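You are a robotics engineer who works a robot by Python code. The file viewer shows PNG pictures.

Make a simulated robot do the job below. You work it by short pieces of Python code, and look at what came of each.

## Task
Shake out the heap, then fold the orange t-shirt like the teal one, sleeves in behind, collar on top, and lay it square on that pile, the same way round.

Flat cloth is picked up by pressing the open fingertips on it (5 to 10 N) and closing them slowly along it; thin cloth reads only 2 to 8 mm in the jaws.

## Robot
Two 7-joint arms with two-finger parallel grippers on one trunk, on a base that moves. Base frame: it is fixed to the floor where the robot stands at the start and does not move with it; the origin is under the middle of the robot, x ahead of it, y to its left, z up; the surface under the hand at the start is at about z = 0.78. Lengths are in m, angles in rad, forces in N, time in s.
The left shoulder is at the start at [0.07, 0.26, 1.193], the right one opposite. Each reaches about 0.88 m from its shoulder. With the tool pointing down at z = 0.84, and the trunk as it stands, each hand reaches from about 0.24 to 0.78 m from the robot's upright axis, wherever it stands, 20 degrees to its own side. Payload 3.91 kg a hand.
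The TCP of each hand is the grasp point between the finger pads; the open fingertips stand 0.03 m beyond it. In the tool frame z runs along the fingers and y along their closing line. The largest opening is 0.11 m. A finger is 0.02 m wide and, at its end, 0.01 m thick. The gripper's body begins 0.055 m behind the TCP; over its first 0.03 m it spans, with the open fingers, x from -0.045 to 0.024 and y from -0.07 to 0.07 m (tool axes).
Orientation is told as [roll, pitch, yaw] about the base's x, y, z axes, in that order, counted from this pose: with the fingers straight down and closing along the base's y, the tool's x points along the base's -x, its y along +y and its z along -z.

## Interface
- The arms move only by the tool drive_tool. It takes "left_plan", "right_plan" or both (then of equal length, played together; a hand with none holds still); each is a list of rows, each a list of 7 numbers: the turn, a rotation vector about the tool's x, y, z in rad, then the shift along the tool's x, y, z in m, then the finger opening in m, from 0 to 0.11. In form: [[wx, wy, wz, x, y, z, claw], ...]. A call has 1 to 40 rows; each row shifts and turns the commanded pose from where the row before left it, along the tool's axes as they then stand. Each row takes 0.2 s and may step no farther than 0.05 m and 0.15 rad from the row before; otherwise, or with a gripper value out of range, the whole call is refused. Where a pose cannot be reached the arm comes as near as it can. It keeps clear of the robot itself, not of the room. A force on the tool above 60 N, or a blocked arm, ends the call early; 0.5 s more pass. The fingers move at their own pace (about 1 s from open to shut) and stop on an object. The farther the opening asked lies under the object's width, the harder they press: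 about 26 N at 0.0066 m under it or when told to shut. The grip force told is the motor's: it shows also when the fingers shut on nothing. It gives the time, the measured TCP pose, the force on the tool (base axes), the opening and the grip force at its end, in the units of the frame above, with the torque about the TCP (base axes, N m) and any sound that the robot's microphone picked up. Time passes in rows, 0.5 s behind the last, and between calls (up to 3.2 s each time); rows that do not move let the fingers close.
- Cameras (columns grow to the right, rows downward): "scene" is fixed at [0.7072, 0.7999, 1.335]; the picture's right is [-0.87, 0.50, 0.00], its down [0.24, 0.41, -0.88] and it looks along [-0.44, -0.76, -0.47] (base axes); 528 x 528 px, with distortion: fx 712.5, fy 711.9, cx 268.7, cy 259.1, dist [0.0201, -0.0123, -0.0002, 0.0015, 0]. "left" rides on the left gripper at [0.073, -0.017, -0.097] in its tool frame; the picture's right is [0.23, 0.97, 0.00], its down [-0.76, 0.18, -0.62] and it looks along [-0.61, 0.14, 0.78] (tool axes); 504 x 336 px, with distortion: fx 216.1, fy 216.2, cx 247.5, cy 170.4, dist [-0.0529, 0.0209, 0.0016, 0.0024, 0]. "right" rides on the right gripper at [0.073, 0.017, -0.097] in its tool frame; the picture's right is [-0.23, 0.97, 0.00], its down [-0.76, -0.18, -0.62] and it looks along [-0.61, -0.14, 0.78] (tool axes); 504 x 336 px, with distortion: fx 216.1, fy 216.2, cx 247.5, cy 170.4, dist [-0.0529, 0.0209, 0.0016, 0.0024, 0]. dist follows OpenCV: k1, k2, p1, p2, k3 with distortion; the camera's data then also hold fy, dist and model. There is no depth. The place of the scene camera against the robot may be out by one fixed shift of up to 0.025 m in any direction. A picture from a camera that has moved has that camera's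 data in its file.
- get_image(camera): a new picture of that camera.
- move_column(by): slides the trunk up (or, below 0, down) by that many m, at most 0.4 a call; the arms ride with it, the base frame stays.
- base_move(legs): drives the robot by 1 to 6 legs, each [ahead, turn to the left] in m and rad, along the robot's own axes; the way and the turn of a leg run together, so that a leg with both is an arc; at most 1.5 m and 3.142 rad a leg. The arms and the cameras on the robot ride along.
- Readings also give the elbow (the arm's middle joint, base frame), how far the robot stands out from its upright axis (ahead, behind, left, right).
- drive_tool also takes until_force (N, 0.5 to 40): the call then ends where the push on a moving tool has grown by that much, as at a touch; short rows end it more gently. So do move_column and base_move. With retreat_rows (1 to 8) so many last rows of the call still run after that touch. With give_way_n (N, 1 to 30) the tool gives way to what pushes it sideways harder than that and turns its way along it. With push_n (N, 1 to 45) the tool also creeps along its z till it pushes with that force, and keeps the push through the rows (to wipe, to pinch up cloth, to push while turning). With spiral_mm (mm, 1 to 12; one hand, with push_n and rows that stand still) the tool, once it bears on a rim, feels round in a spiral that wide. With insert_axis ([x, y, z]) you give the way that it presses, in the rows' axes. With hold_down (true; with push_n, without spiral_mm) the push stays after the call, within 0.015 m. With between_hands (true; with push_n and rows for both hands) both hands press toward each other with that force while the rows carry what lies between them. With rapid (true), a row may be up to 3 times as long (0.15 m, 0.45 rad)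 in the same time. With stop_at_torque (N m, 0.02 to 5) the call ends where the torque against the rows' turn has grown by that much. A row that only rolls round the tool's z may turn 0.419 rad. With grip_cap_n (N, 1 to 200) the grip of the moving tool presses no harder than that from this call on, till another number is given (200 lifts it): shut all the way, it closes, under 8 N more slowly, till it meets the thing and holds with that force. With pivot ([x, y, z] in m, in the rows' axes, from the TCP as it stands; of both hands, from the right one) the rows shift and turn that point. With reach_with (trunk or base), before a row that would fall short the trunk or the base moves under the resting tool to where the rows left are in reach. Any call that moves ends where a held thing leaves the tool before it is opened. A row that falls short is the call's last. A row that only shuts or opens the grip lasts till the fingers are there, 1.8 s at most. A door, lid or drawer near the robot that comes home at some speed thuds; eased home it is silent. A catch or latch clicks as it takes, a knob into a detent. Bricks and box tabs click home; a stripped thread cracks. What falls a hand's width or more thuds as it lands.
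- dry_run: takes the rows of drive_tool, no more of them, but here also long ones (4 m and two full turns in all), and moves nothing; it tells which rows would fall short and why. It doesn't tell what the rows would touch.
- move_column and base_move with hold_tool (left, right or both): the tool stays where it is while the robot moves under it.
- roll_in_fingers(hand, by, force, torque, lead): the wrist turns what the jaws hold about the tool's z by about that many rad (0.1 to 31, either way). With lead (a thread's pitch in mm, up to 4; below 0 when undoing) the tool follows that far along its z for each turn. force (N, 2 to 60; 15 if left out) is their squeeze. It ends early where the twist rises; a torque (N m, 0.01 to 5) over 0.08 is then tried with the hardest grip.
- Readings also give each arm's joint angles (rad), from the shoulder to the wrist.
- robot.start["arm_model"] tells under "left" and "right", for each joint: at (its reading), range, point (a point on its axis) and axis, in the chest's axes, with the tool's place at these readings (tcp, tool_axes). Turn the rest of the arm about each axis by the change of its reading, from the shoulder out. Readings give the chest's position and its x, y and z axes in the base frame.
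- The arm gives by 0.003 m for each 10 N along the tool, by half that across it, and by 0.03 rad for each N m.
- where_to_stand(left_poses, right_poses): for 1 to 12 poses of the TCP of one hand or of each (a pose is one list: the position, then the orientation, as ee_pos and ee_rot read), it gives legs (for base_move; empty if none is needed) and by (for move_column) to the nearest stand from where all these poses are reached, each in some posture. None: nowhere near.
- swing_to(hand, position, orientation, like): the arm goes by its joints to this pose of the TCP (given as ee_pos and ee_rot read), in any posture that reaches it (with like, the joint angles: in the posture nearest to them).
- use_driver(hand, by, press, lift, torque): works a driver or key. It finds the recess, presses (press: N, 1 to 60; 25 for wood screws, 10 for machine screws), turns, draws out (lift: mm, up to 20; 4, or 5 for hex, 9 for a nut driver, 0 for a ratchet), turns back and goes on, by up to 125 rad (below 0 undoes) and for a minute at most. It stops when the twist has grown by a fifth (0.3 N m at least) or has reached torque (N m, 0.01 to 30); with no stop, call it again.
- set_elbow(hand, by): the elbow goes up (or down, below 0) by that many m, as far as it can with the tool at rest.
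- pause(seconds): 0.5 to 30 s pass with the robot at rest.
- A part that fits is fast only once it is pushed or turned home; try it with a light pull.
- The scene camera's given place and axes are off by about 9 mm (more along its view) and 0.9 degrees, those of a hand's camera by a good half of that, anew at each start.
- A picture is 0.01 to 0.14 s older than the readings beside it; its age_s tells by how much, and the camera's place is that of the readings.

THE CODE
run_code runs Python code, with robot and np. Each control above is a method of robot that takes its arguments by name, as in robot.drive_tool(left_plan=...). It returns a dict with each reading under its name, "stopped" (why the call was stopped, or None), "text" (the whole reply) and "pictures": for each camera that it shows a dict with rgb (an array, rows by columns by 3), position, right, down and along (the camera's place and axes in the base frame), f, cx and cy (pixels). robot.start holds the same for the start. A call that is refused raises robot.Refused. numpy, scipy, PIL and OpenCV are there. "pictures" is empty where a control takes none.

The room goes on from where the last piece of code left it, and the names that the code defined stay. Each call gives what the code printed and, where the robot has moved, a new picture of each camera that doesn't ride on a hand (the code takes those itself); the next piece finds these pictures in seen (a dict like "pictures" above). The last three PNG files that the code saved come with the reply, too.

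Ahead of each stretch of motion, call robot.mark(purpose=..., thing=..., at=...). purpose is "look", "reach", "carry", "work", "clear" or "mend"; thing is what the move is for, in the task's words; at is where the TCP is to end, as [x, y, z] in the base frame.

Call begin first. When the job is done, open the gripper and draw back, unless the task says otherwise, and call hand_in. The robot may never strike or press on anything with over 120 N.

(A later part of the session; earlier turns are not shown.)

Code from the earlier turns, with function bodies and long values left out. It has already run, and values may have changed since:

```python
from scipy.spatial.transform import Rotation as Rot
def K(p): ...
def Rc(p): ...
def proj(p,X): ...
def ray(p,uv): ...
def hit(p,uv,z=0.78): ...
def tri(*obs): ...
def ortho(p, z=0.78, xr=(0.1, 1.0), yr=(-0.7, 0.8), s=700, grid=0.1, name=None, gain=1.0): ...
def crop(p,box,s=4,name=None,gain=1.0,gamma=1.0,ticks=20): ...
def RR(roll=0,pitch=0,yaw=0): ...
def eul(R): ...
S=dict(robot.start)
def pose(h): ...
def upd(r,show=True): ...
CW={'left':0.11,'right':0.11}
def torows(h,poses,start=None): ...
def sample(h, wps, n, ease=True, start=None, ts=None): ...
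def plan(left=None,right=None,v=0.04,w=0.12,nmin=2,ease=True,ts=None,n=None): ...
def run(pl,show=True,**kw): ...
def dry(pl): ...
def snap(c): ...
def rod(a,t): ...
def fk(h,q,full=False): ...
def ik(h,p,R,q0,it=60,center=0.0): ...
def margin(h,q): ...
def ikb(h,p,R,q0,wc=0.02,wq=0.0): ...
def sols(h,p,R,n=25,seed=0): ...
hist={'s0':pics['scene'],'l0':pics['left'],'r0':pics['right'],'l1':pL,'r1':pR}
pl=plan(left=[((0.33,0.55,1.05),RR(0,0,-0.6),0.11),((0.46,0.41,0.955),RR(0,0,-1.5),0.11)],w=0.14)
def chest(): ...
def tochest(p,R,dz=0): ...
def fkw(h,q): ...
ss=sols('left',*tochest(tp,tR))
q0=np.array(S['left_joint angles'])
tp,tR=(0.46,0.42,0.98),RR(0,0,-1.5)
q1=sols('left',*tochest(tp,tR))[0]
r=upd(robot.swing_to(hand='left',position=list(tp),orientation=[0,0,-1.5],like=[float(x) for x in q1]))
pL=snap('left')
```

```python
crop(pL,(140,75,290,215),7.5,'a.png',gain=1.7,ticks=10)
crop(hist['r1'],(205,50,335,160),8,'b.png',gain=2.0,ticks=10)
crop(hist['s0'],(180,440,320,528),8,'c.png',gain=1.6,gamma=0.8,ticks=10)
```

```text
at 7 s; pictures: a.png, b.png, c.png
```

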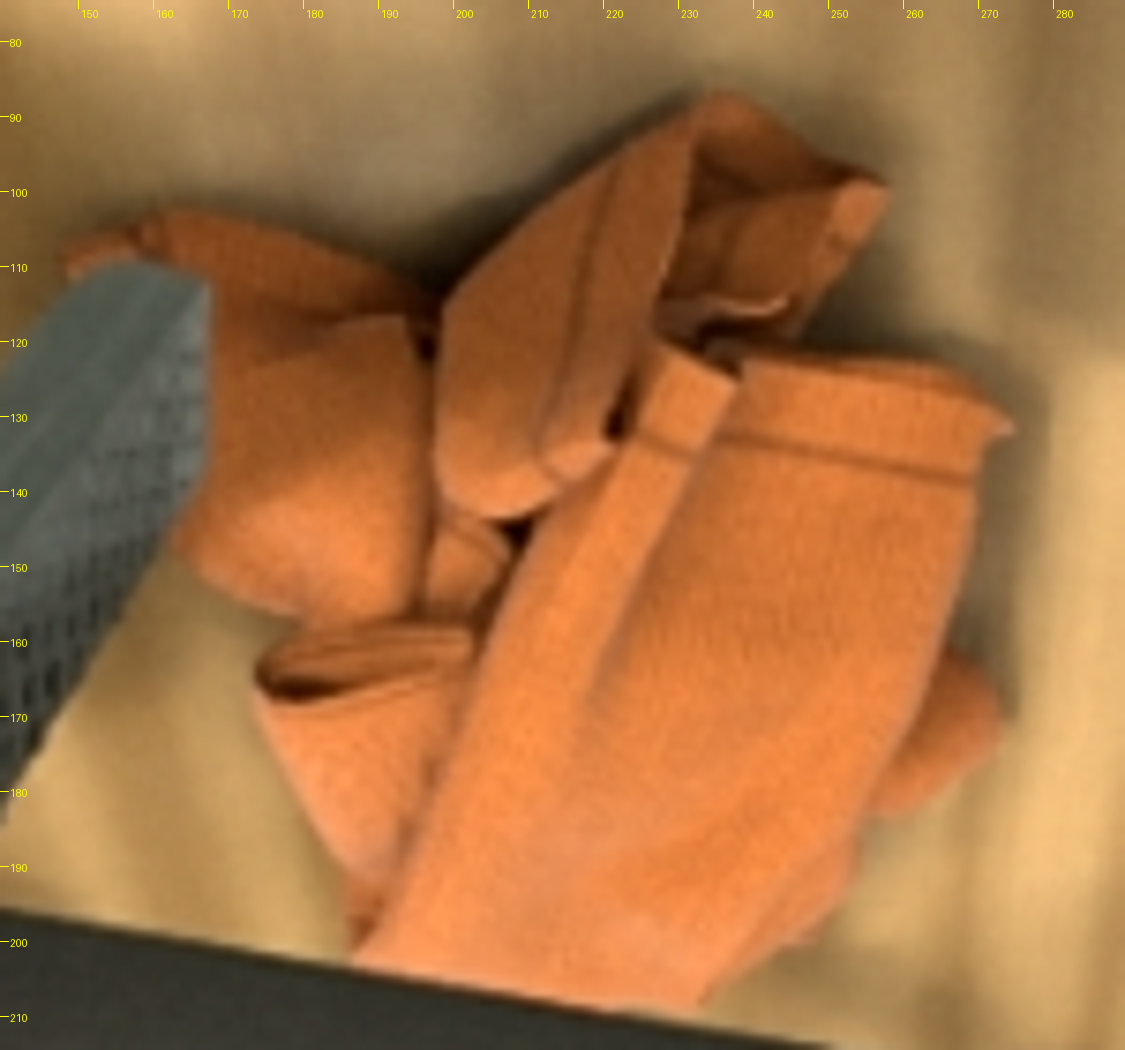

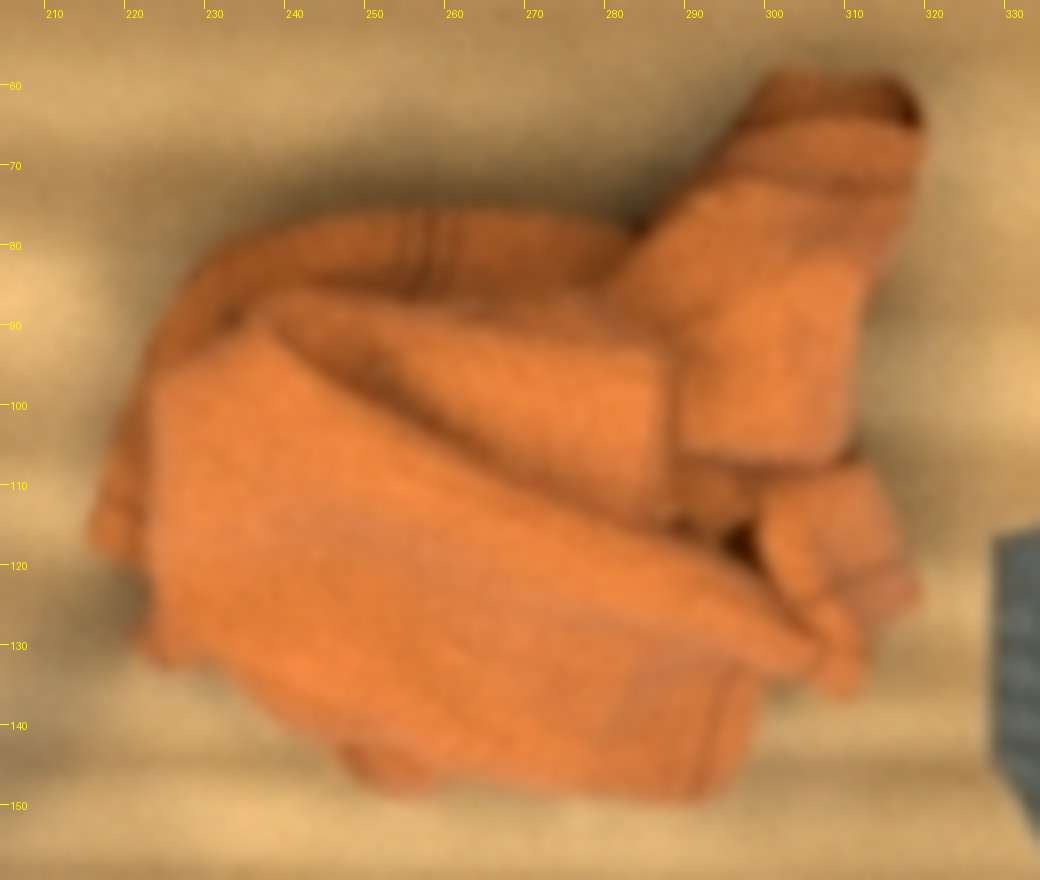

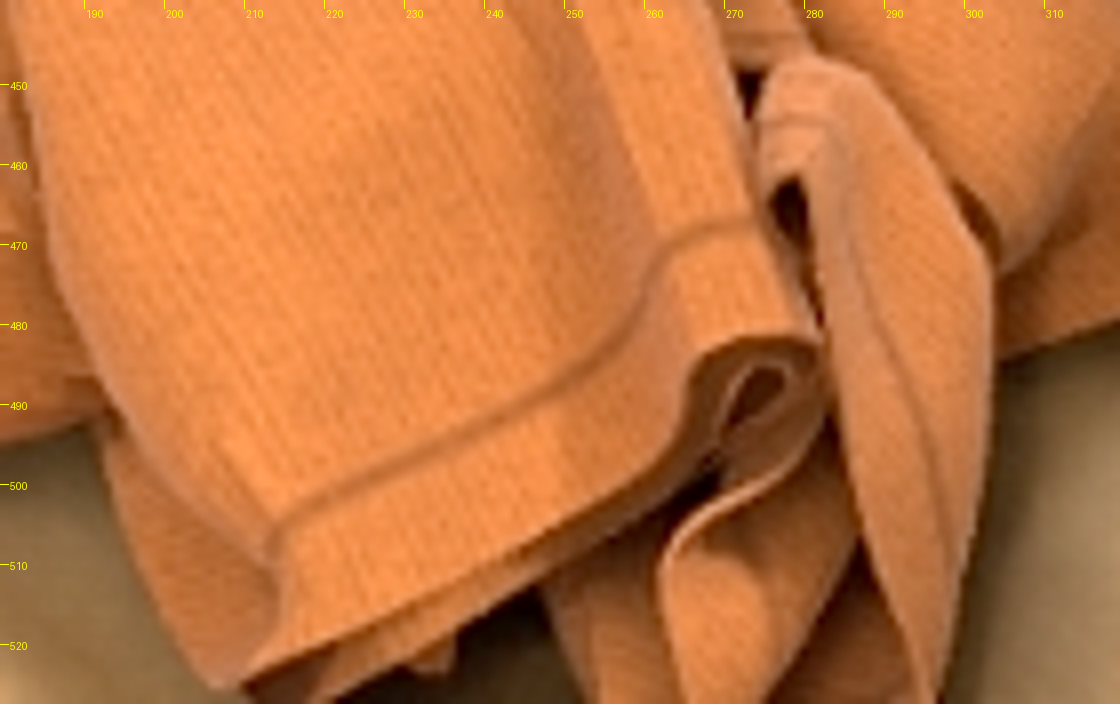

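```python
s0,l0,r1,l2=hist['s0'],hist['l0'],hist['r1'],hist['l2']
print('A',tri((s0,(209.5,525)),(l2,(274,131.5))),tri((r1,(294,149)),(l2,(274,131.5))))
print('A stitch',tri((s0,(213,506)),(l2,(268.5,139))))
print('B',tri((l0,(182.5,99)),(l2,(257.5,99.5))),tri((r1,(310,136.5)),(l2,(257.5,99.5))))
print('Uturn',tri((s0,(279,482)),(l2,(228,120))),tri((s0,(267,484)),(l2,(237,125))))
print('loop tip',tri((l0,(186,83)),(l2,(236,87))))
print('loop top',tri((s0,(279,461)),(l2,(221,134))))
print('S',tri((s0,(262.5,510)),(l2,(244,115))))
print('side seam pt',tri((s0,(170,405)),(r1,(222,131))))
print('foldloop',tri((s0,(287,406)),(l2,(174,164))))
```

```text
A (array([0.51930238, 0.35977228, 0.79536899]), [0.0015194243683475312, 0.001519424368347545]) (array([0.51657135, 0.36551633, 0.81162737]), [0.0011200523597995808, 0.0011200523597996938])
A stitch (array([0.51191407, 0.35356479, 0.81048339]), [0.001491094681748943, 0.00149109468174909])
B (array([0.47975477, 0.4009064 , 0.79994526]), [0.0029920728787556196, 0.0029920728787554873]) (array([0.48433944, 0.39452856, 0.79244991]), [0.0022332144476961946, 0.0022332144476961985])
Uturn (array([0.44966652, 0.37131375, 0.82462988]), [0.0009487818514761849, 0.000948781851476172]) (array([0.4620484 , 0.36942095, 0.82700272]), [0.001259378708731695, 0.001259378708731799])
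loop tip (array([0.44954352, 0.40545556, 0.79450897]), [0.001753274873458779, 0.0017532748734587513])
loop top (array([0.44455156, 0.36029174, 0.84121155]), [0.002498699817637354, 0.002498699817637345])
S (array([0.46959003, 0.37362275, 0.80069538]), [0.0013294285934437118, 0.0013294285934437693])
side seam pt (array([0.50278296, 0.20710864, 0.82692411]), [0.011577038848324173, 0.011577038848324362])
foldloop (array([0.39260084, 0.29139991, 0.83641483]), [0.001638873149513949, 0.0016388731495140113])
at 7 s; pictures: none, as the robot has not moved
```

```python
D=np.pi/180
pl=plan(left=[((0.487,0.405,0.885),RR(0,0,-160*D),0.05)],right=[((0.53,0.17,1.0),RR(0,0,140*D),0.06)],w=0.14)
r=dry(pl)
if 'short' not in r['text']:
    robot.mark(purpose="reach",thing="hem corners of the orange t-shirt",at=[0.487,0.405,0.885])
    run(pl)
    pL=snap('left');hist['l3']=pL;pR=snap('right');hist['r3']=pR
    crop(pL,(130,40,400,240),4.5,'a.png',gain=1.6,ticks=10)
    crop(pR,(100,0,504,240),3,'b.png',gain=1.8)
```

```text
18 rows: right hand would fall short: row 7, 8, 9, 10, 11, 12, 13, 14, 15, 16, 17, 18 (row 7: joint 7 at its end (1 is at the shoulder); short by 0.011 m and 0.105 rad; another posture of the arm reaches the last pose; with reach_with the robot looks for a place from which the rows are in reach)
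at 7 s; pictures: scene
```

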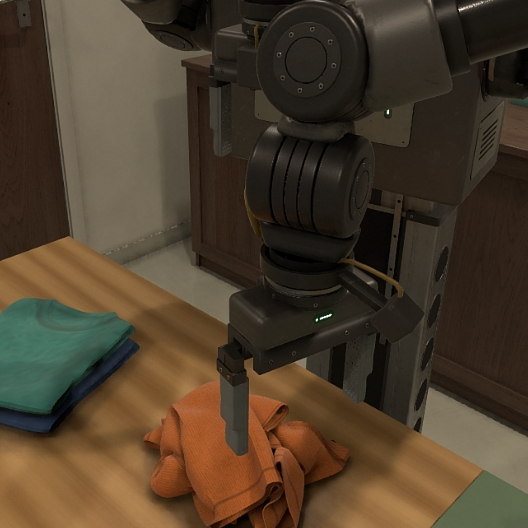

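```python
pl=plan(left=[((0.487,0.405,0.885),RR(0,0,-160*D),0.05)],right=[((0.53,0.17,1.0),RR(0,0,-110*D),0.06)],w=0.148)
r=dry(pl)
if 'short' not in r['text']:
    robot.mark(purpose="reach",thing="hem corners of the orange t-shirt",at=[0.487,0.405,0.885])
    run(pl)
    pL=snap('left');hist['l3']=pL;pR=snap('right');hist['r3']=pR
    crop(pL,(130,40,400,240),4.5,'a.png',gain=1.6,ticks=10)
    crop(pR,(0,0,504,240),2.5,'b.png',gain=1.8)
```

```text
22 rows: every row is in reach
t 11.7 stopped: None
  left [0.4872 0.4045 0.8848] [-2.000e-03 -2.000e-03 -2.791e+00] F [0.3, 0.3, 0.4] w 0.05 g 0.1 q [ 1.86  0.21 -2.22  1.74 -0.95  0.18 -0.25]
  right [0.53   0.1693 1.0001] [-0.003  0.    -1.922] F [-0.1, 0.1, 0.0] w 0.0601 g 0.1 q [ 1.96  0.25 -1.84  2.06 -1.24  0.26 -0.45]
at 12 s; pictures: scene, a.png, b.png
```

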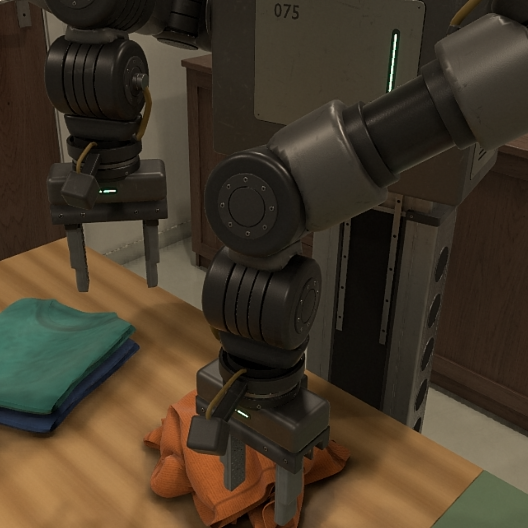

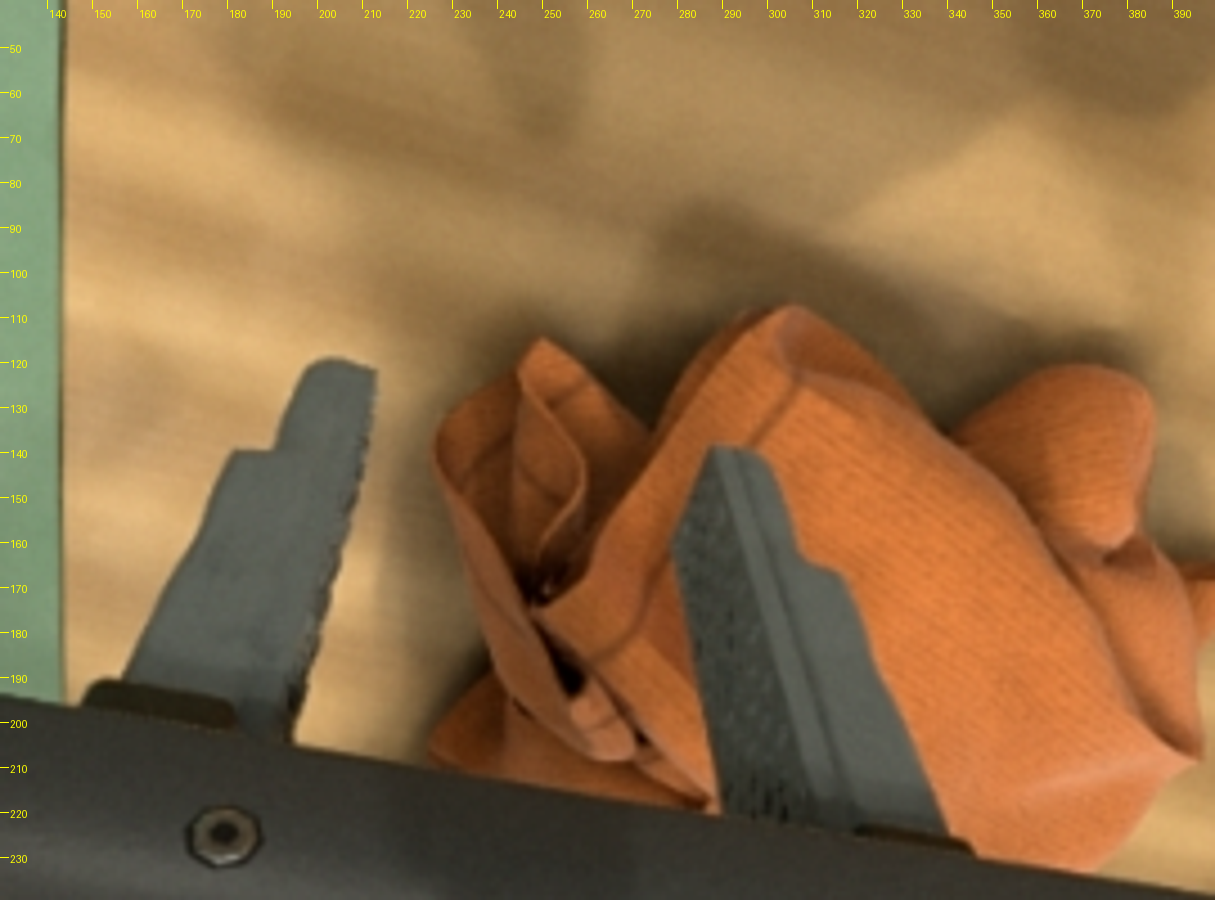

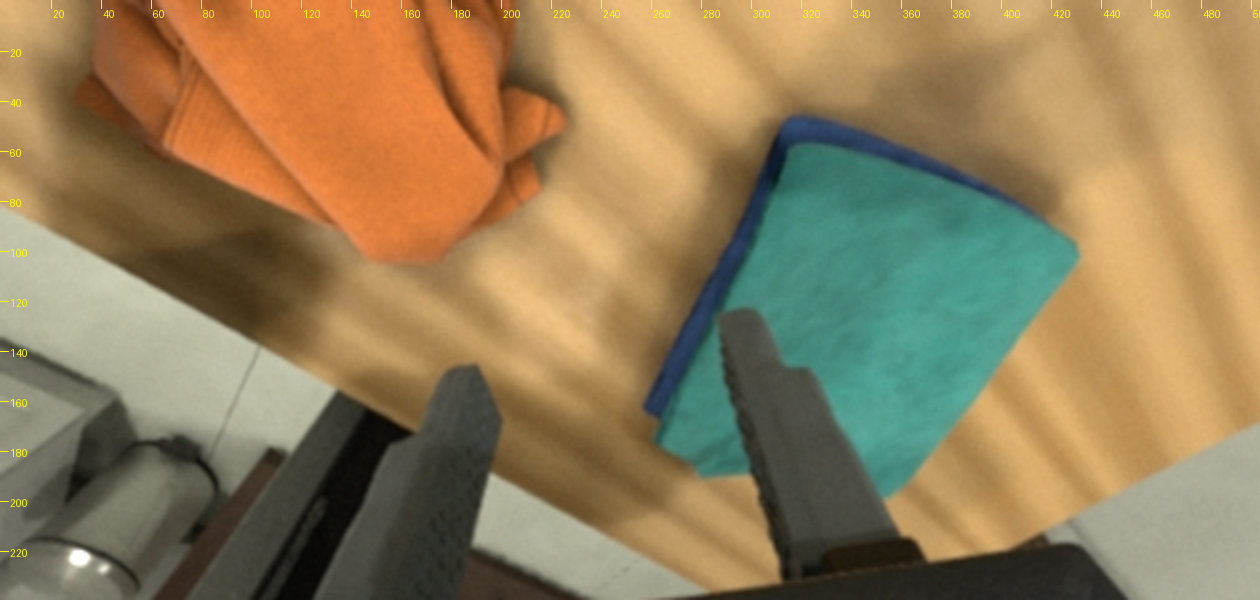

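```python
l3=hist['l3']
crop(l3,(215,95,335,215),8.5,'a.png',gain=1.9,gamma=0.85,ticks=10)
print('B',tri((l3,(249.5,115)),(l2,(257.5,99.5))),tri((l3,(249.5,115)),(l2,(257.5,99.5)),(l0,(182.5,99))))
print('A',tri((l3,(305,108)),(l2,(274,131.5))))
print('A stitch',tri((l3,(307,122)),(l2,(268.5,139))))
print('loop tip',tri((l3,(226,135)),(l2,(236,87))))
print('S',tri((l3,(258.5,145)),(l2,(244,115))))
```

```text
B (array([0.48163258, 0.39781643, 0.79690653]), [0.0008176766018999867, 0.0008176766018998537]) (array([0.48114742, 0.39922836, 0.79558979]), [0.000928507317903117, 0.0026099049372083744, 0.0035197442471859223])
A (array([0.51672291, 0.3646778 , 0.80697221]), [0.0008139584974010406, 0.0008139584974011123])
A stitch (array([0.51045351, 0.35831259, 0.81771342]), [0.002201152470295045, 0.0022011524702951917])
loop tip (array([0.45029413, 0.40466796, 0.79424244]), [0.001003222077076605, 0.001003222077076694])
S (array([0.46871028, 0.37947426, 0.81499493]), [0.0008170322332063554, 0.0008170322332063508])
at 12 s; pictures: a.png
```

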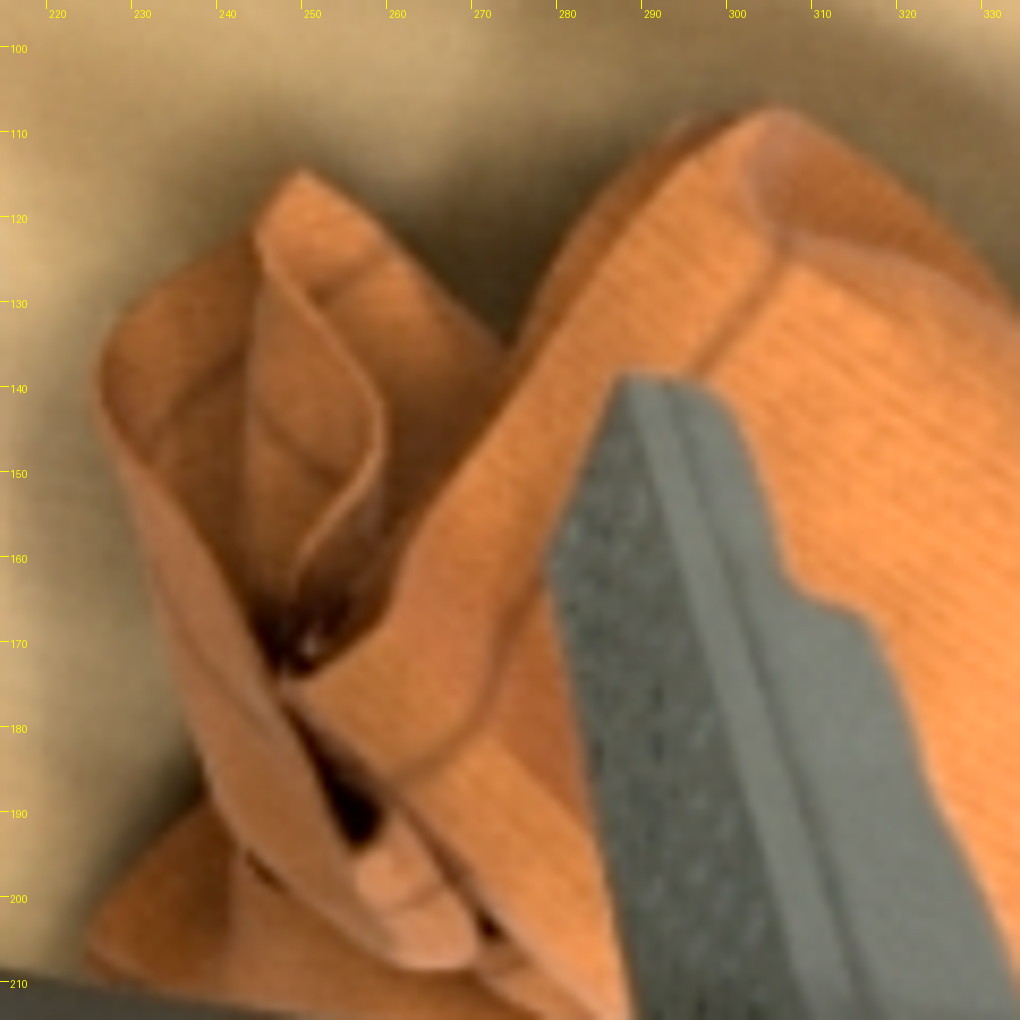

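```python
print(hit(l3,(274,135),0.79),hit(l3,(260,124),0.795),hit(l3,(244,122),0.8))
ortho(l3,z=0.797,xr=(0.40,0.56),yr=(0.30,0.46),s=5500,grid=0.02,name='a.png',gain=1.8)
ortho(l2,z=0.797,xr=(0.40,0.56),yr=(0.30,0.46),s=5500,grid=0.02,name='b.png',gain=1.8)
```

```text
[0.47494436 0.36436975 0.79      ] [0.47901927 0.38479611 0.795     ] [0.47452029 0.39983871 0.8       ]
at 12 s; pictures: a.png, b.png
```

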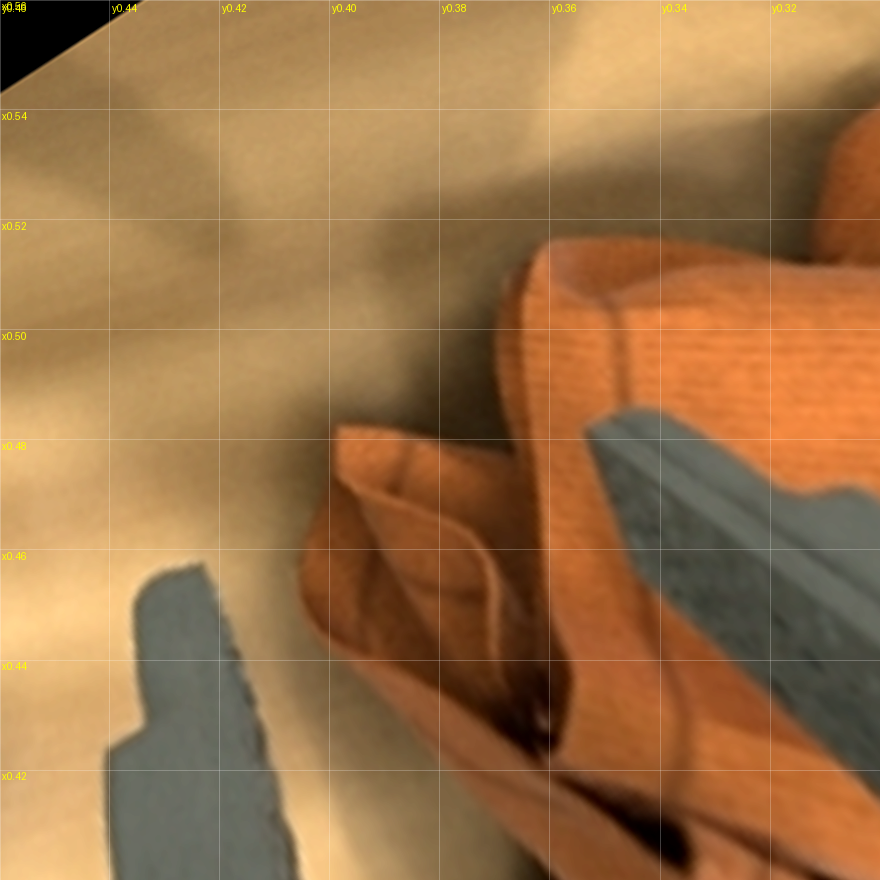

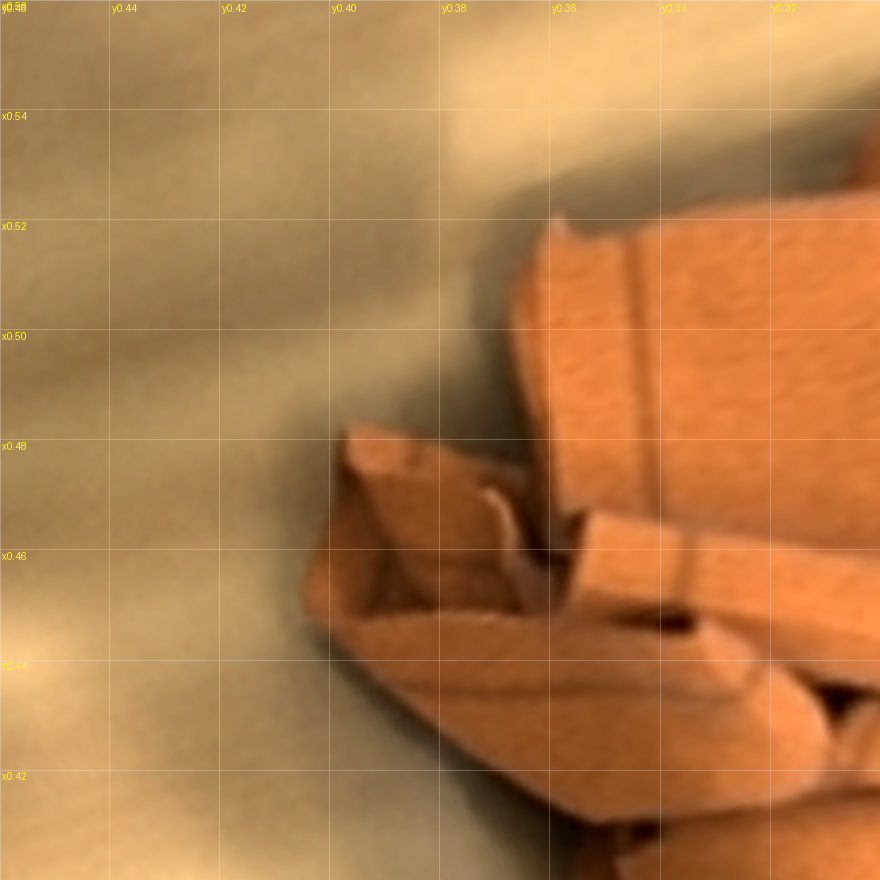

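```python
def touch(hs,dz=0.04,f=4.0,n=None):
    pl={}
    n=n or int(np.ceil(dz/0.005))
    for h in hs:
        p,R=pose(h); pl[h+'_plan']=torows(h,[(p+[0,0,-dz*(i+1)/n],R,CW[h]) for i in range(n)])
    return run(pl,until_force=f)
def pinch(hs,push=6,step=0.006):
    n=int(np.ceil(max(CW[h] for h in hs)/step))
    pl={h+'_plan':[[0,0,0,0,0,0,CW[h]]]*2+[[0,0,0,0,0,0,float(CW[h]*(1-(i+1)/n))] for i in range(n)]+[[0,0,0,0,0,0,0.]] for h in hs}
    return run(pl,push_n=push) if push else run(pl)
robot.mark(purpose="reach",thing="hem corner of the orange t-shirt",at=[0.469,0.392,0.81])
run(plan(left=[((0.470,0.394,0.855),RR(0,0,-147*D),0.04),((0.469,0.392,0.828),RR(0,0,-145*D),0.038)],v=0.02))
r=touch(['left'],0.03); print(r['text'][:400])
pL=snap('left');crop(pL,(130,40,400,240),4,'a.png',gain=1.6,ticks=10)
```

```text
t 13.2 stopped: None
  left [0.4689 0.3927 0.828 ] [ 0.000e+00  2.000e-03 -2.531e+00] F [-0.1, 0.2, 0.6] w 0.0379 g 0.0 q [ 1.72  0.21 -2.21  1.76 -0.95  0.04  0.02]
  right [0.53   0.1696 1.    ] [-0.003  0.    -1.92 ] F [-0.4, -0.1, 0.1] w 0.0601 g 0.0 q [ 1.96  0.25 -1.84  2.06 -1.24  0.26 -0.46]
t 14.8 stopped: stopped in row 5 (left hand): the force on the tool changed by as much as was asked; the commanded pose now lies on the row's line, as far along as the tool got
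  left [0.4687 0.3922 0.812 ] [ 2.000e-03  0.000e+00 -2.531e+00] F [0.1, 0.2, 1.7] w 0.0379 g 0.1 q [ 1.69  0.21 -2.22  1.73 -0.94  0.02 -0.  ]
  right [0.5298 0.1694 1.    ] [-0.003  0.    -1.92 ] F [-0.3, 0.1, 0.2] w 0.0601 g 0.1 q [ 1.96  0.25 -1.84  2.06 -1.24  0.26 -0.46]
time: 14.8
left_ee_pos: [0.4687, 0.3922, 0.812]
left_ee_rot: [0.002, 0.0, -2.531]
left_wrist_force: [0.1, 0.2, 1.7]
left_wrist_torque: [-0.05, 0.04, -0.01]
left_width: 0.0379
left_finger_force: 0.1
left_joint angles: [1.686, 0.208, -2.22, 1.73, -0.935, 0.017, -0.002]
left_elbow: [0.333, 0.525, 1.217]
right_ee_pos: [0.5298, 0.1694, 1.0]
right_ee_rot: [-0.003, 0.0, -1.92]
right_wrist_force: [-0.3, 0
at 15 s; pictures: scene, a.png
```

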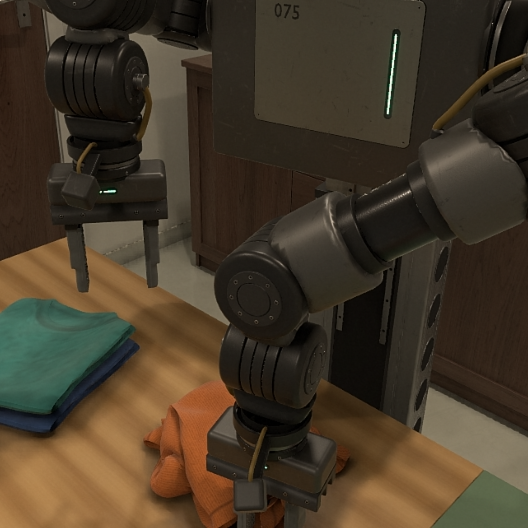

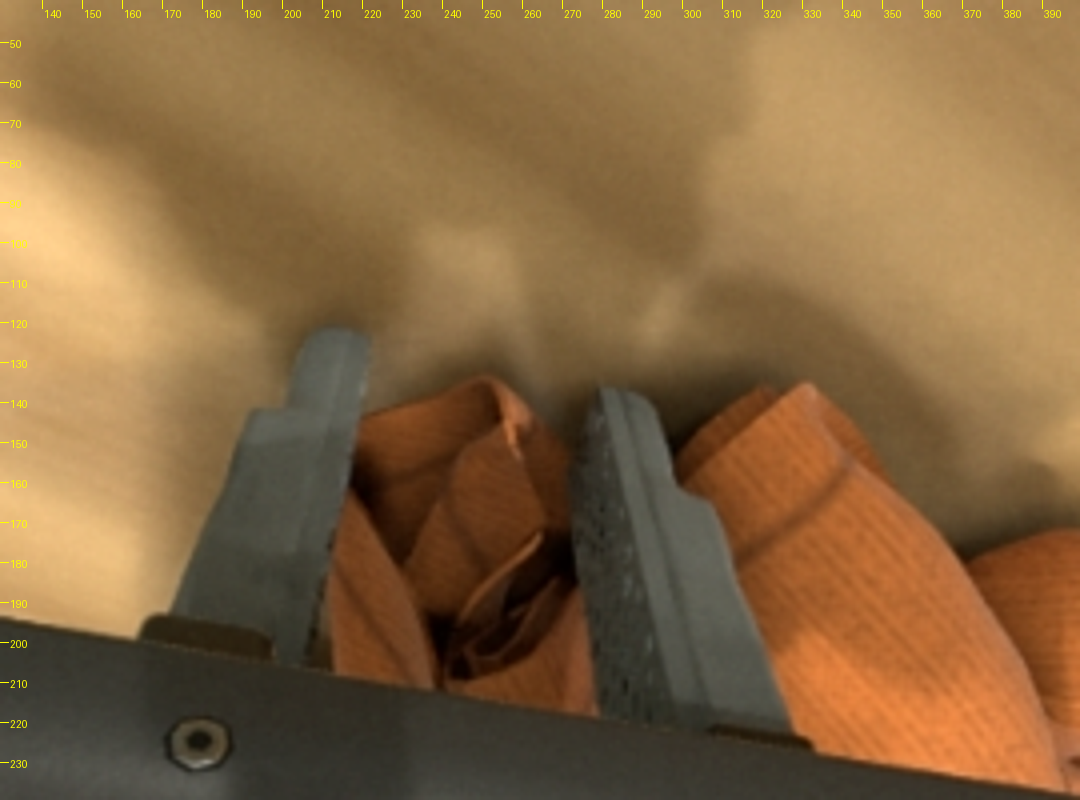

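```python
r=pinch(['left'],5)
robot.mark(purpose="work",thing="orange t-shirt",at=[0.45,0.49,0.90])
pl=plan(left=[((0.467,0.41,0.845),RR(0,0,-140*D),0),((0.45,0.48,0.89),RR(0,0,-110*D),0)],v=0.025)
run(pl)
pL=snap('left');hist['l4']=pL;crop(pL,(100,40,450,260),3.4,'a.png',gain=1.6,ticks=10)
```

```text
t 17.7 stopped: None
  left [0.4692 0.3918 0.8117] [ 0.     0.    -2.532] F [0.3, 0.2, 3.3] w 0.0029 g 26.0 q [ 1.68  0.2  -2.22  1.73 -0.94  0.02 -0.  ]
  right [0.5297 0.1693 1.0001] [-0.003  0.002 -1.92 ] F [-0.1, -0.2, 0.2] w 0.0601 g 0.0 q [ 1.96  0.25 -1.84  2.06 -1.24  0.26 -0.46]
t 19.6 stopped: None
  left [0.4489 0.4806 0.889 ] [-0.002  0.004 -1.92 ] F [0.2, 0.1, 0.1] w 0.0029 g 26.0 q [ 1.82  0.44 -2.16  1.78 -1.06  0.13  0.43]
  right [0.5299 0.1697 0.9999] [-0.003  0.    -1.92 ] F [-0.1, 0.1, -0.2] w 0.0601 g 0.0 q [ 1.96  0.25 -1.84  2.06 -1.24  0.26 -0.46]
at 20 s; pictures: scene, a.png
```

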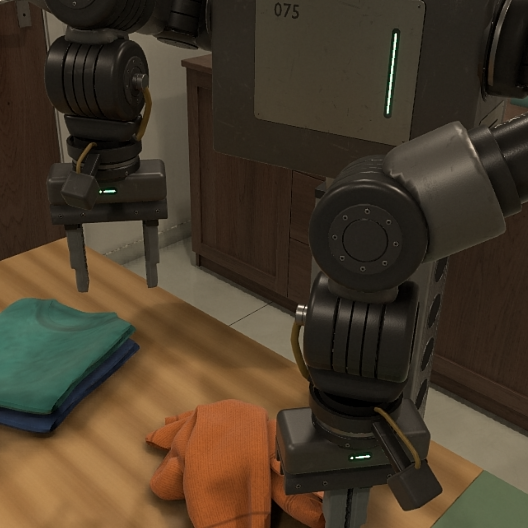

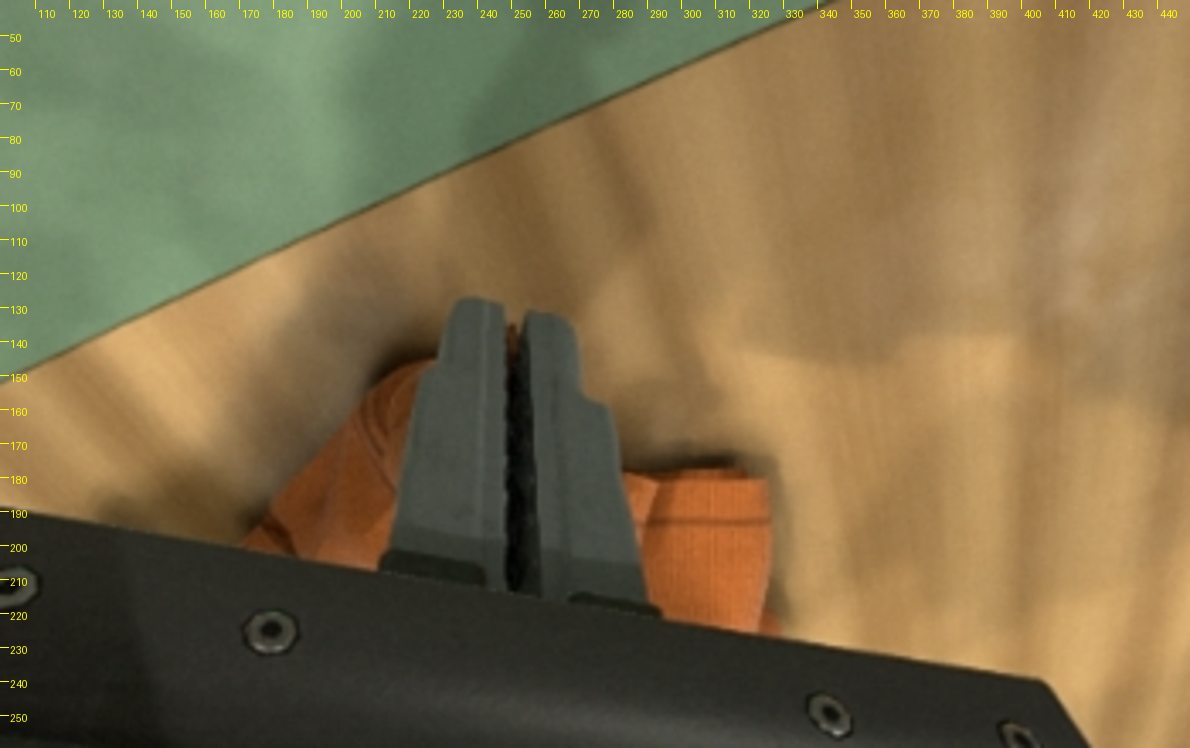

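```python
l4=hist['l4'];s4=seen['scene']
for z in (0.79,0.805,0.82): print(z,hit(l4,(325,181),z),hit(l4,(325,193),z),hit(l4,(290,181),z))
print(tri((l4,(325,193)),(s4,(199,524))))
crop(s4,(130,380,360,528),5,'a.png',gain=1.4)
crop(l4,(150,120,350,240),6,'b.png',gain=1.7,ticks=10)
```

```text
0.79 [0.53123806 0.37284251 0.79      ] [0.53332207 0.35231381 0.79      ] [0.4890794  0.37784181 0.79      ]
0.805 [0.52570844 0.38665606 0.805     ] [0.52763336 0.36769443 0.805     ] [0.48676799 0.39127373 0.805     ]
0.82 [0.52017881 0.40046961 0.82      ] [0.52194465 0.38307506 0.82      ] [0.48445659 0.40470566 0.82      ]
(array([0.5293269 , 0.36151278, 0.8006901 ]), [0.001258888879929014, 0.001258888879929037])
at 20 s; pictures: a.png, b.png
```

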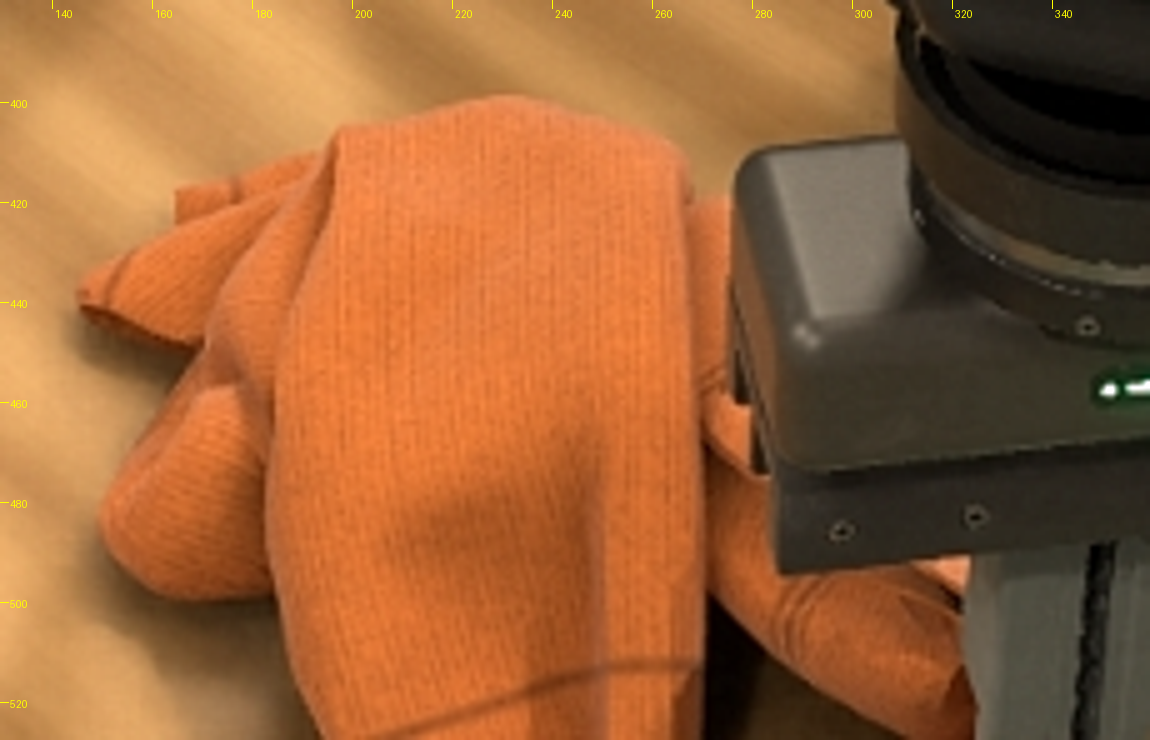

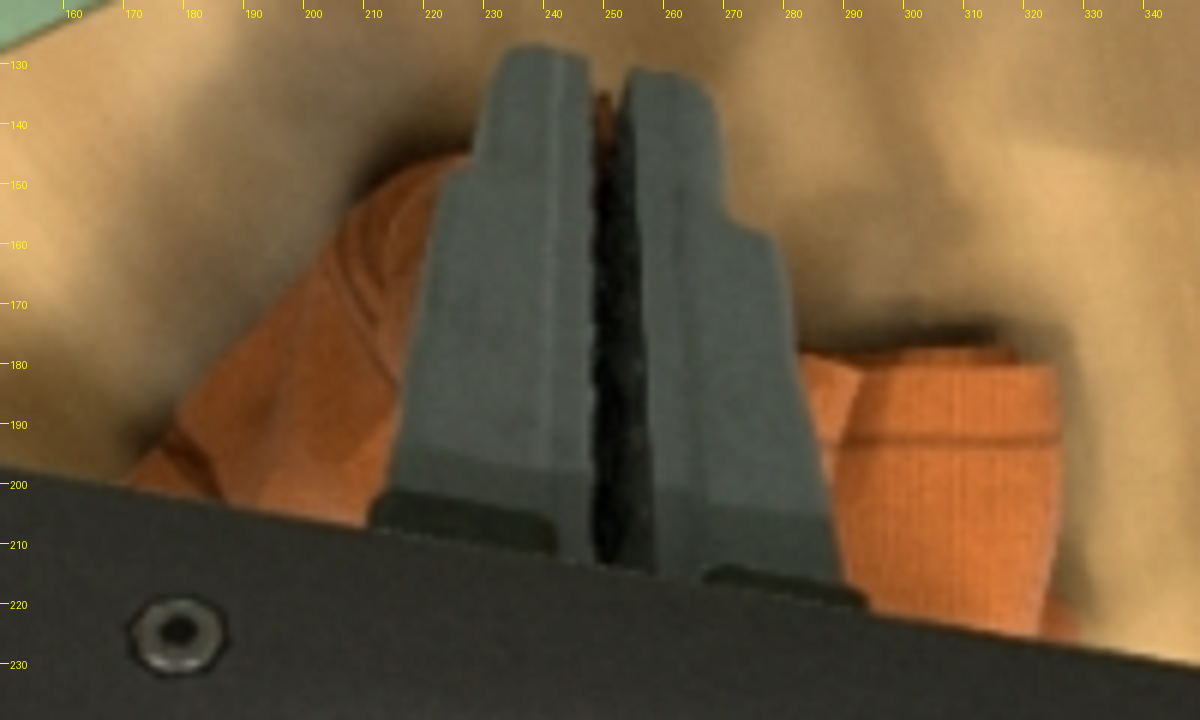

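```python
pl=plan(right=[((0.565,0.335,0.94),RR(0,0,-185*D),0.06)],w=0.148)
r=dry(pl)
if 'short' not in r['text']:
    robot.mark(purpose="reach",thing="hem corner of the orange t-shirt",at=[0.565,0.335,0.94])
    run(pl)
    pR=snap('right');hist['r5']=pR
    crop(pR,(0,0,504,240),2.6,'b.png',gain=1.8)
```

```text
12 rows: every row is in reach
t 23.2 stopped: None
  left [0.4494 0.4801 0.8887] [-0.002  0.004 -1.922] F [0.0, 0.2, 0.0] w 0.0029 g 26.2 q [ 1.82  0.44 -2.16  1.78 -1.06  0.13  0.43]
  right [0.5645 0.3347 0.9405] [-0.005  0.     3.054] F [-0.1, -0.2, 0.2] w 0.0601 g 0.1 q [ 1.8  -0.16 -1.97  1.24 -1.22  0.35  0.47]
at 23 s; pictures: scene, b.png
```

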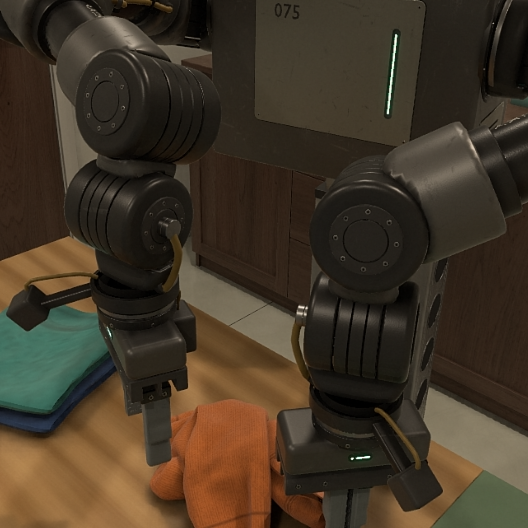

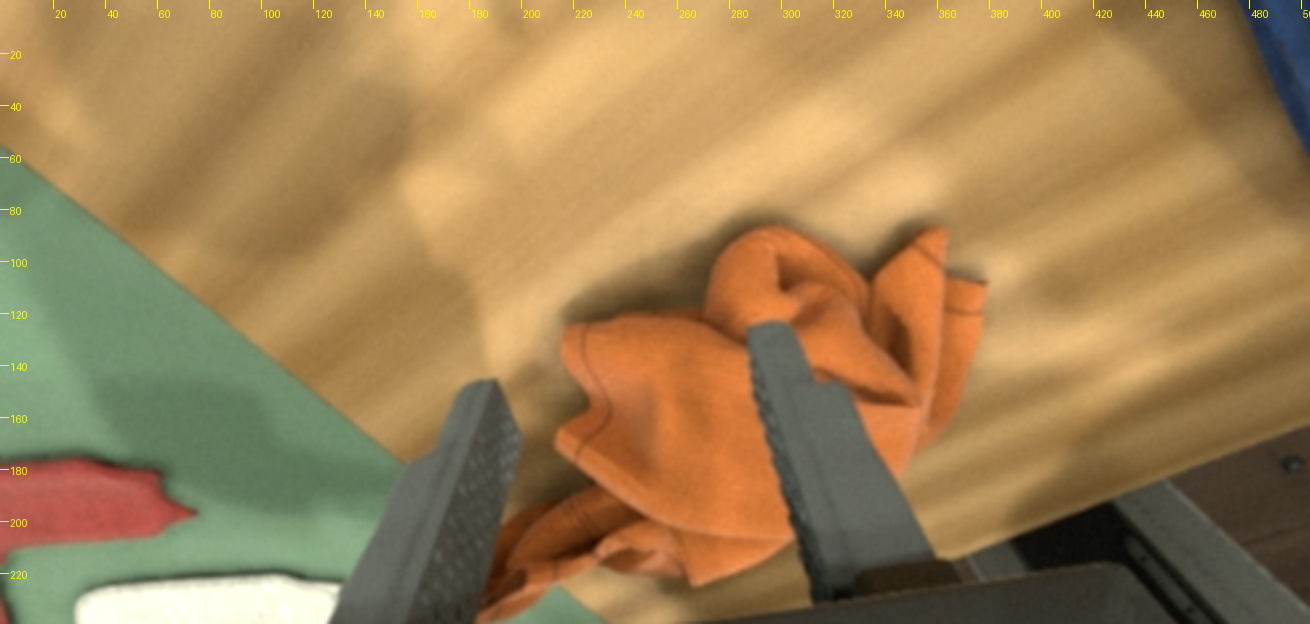

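```python
r5=hist['r5']
crop(r5,(170,70,390,245),5.5,'a.png',gain=1.8,ticks=10)
print(tri((l4,(325,181)),(r5,(215.5,126))),tri((l4,(325.5,193)),(r5,(224,125))))
print(tri((l4,(292,182)),(r5,(213.5,167))))
```

```text
(array([0.52992472, 0.38532158, 0.80083274]), [0.003545985260711751, 0.003545985260711637]) (array([0.53030585, 0.37305788, 0.8073548 ]), [0.004036907267635587, 0.004036907267635679])
(array([0.48771057, 0.40523262, 0.82078726]), [0.0017919401483952428, 0.0017919401483952229])
at 23 s; pictures: a.png
```

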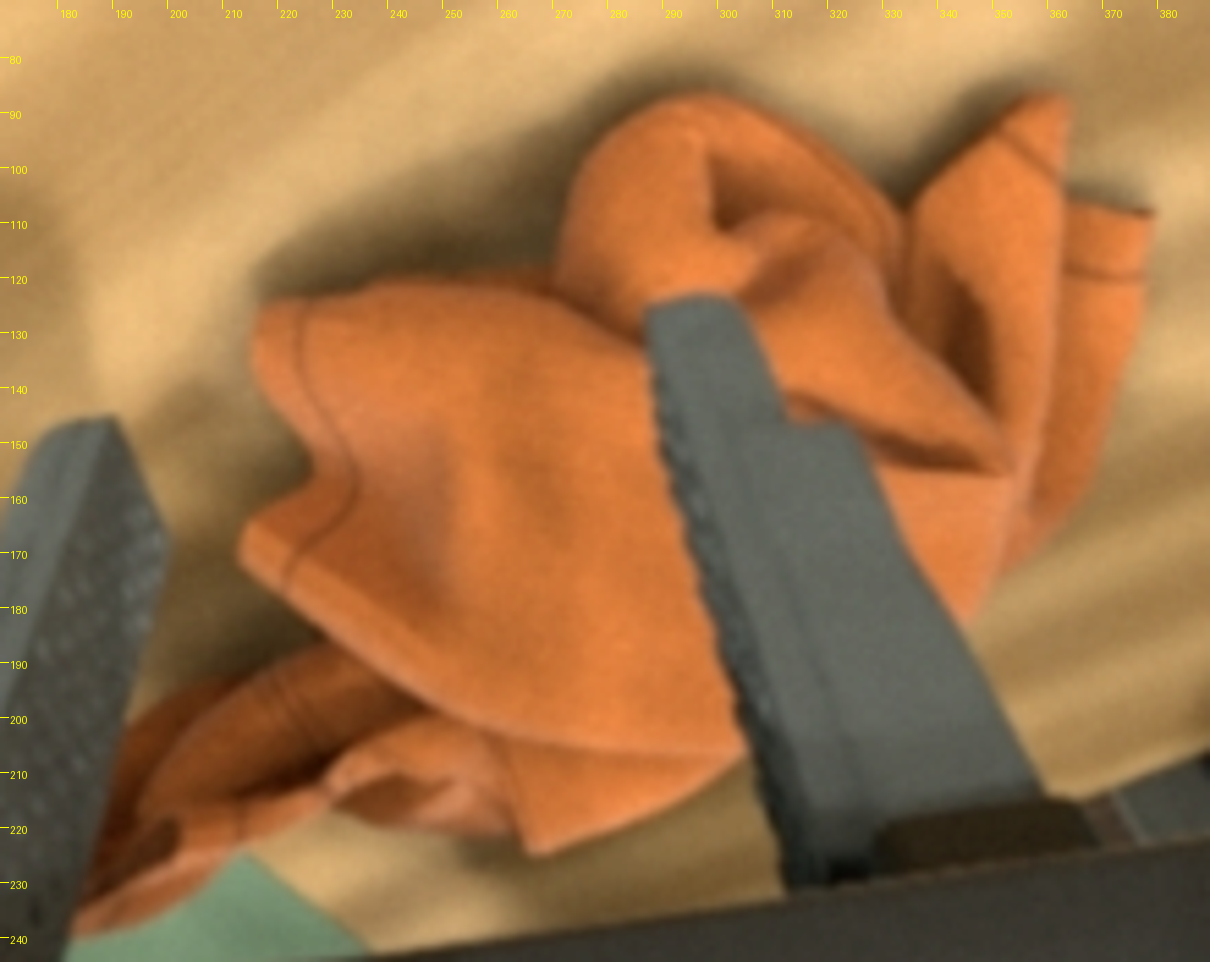

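```python
def tilt(R,direc,ang):
    # lean the fingers toward the horizontal direction direc (angle, base frame) by ang
    d=np.array([np.cos(direc),np.sin(direc),0]); ax=np.cross([0,0,-1],d)
    return Rot.from_rotvec(ax*ang).as_matrix()@R
def simq(h,poses,q0=None):
    q=np.array(q0 if q0 is not None else S[h+'_joint angles']); out=[]
    for p,R,w in poses:
        q,e=ikb(h,*tochest(p,R),q,wc=0.01,wq=0.003); out.append((q,e))
    return out
for dirc,ang in [(0,0),(0,45),(-30,45),(30,45),(-60,45),(0,60),(0,75),(-30,75)]:
    Rt=tilt(RR(0,0,-90*D),dirc*D,ang*D)
    pl=plan(left=[((0.44,0.40,1.05),RR(0,0,-100*D),0),((0.43,0.40,1.38),Rt,0)])
    print(dirc,ang,end=' ');dry(pl)
    o=simq('left',sample('left',[((0.44,0.40,1.05),RR(0,0,-100*D),0),((0.43,0.40,1.38),Rt,0)],10)); print('    ',np.round(o[-1][0],2),round(o[-1][1],4))
```

```text
0 0 16 rows: left hand would fall short: row 16 (row 16: joint 3, 5 at its end (1 is at the shoulder); short by 0.011 m and 0.0 rad; the last pose is in reach with the trunk moved by 0.05 m; with reach_with the robot looks for a place from which the rows are in reach)
     [ 2.85 -0.03 -2.56  1.33 -1.29  1.43  0.32] 0.0097
0 45 16 rows: every row is in reach
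     [ 2.67  0.64 -1.69  1.95 -1.18  0.41  1.04] 0.0003
-30 45 16 rows: every row is in reach
     [ 2.51  0.75 -1.59  1.82 -1.07  0.65  1.03] 0.0002
30 45 16 rows: every row is in reach
     [ 2.86  0.39 -1.91  1.95 -1.27  0.38  1.01] 0.0004
-60 45 16 rows: every row is in reach
     [ 2.46  0.69 -1.7   1.59 -1.    1.06  1.02] 0.0003
0 60 18 rows: every row is in reach
     [ 2.58  0.75 -1.54  2.15 -1.15  0.11  1.15] 0.0004
0 75 20 rows: every row is in reach
     [ 2.48  0.83 -1.47  2.33 -1.1  -0.21  1.21] 0.0006
-30 75 20 rows: every row is in reach
     [ 2.04  0.99 -1.13  2.12 -0.81  0.22  1.13] 0.0002
at 23 s; pictures: scene
```

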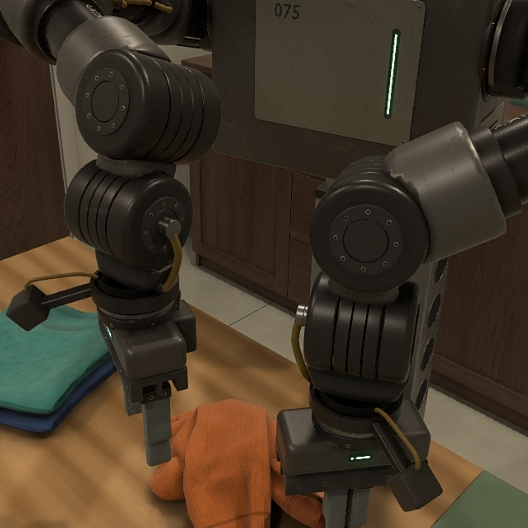

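```python
Rt=tilt(RR(0,0,-90*D),-30*D,45*D)
pl=plan(left=[((0.43,0.43,1.08),RR(0,0,-100*D),0),((0.43,0.38,1.39),Rt,0)],right=[((0.58,0.20,0.98),RR(0,0,-200*D),0.06)],v=0.045)
r=dry(pl)
if 'short' not in r['text']:
    robot.mark(purpose="work",thing="orange t-shirt (lift and shake out)",at=[0.43,0.38,1.39])
    run(pl)
    pR=snap('right');hist['r6']=pR
    crop(pR,(0,0,504,260),2.4,'b.png',gain=1.8)
    s=snap('scene');crop(s,(0,0,528,528),2,'a.png',gain=1.5)
```

```text
15 rows: every row is in reach
t 26.8 stopped: None
  left [0.4276 0.3812 1.3912] [ 0.717 -0.363 -1.703] F [2.0, 0.0, 1.1] w 0.0029 g 26.1 q [ 2.52  0.72 -1.56  1.82 -1.08  0.66  1.08]
  right [0.5808 0.2    0.9809] [ 2.000e-03 -2.000e-03  2.798e+00] F [-0.3, 0.1, 0.1] w 0.0601 g 0.0 q [ 1.92  0.22 -1.9   1.81 -1.25  0.27  0.89]
at 28 s; pictures: scene, b.png, a.png
```

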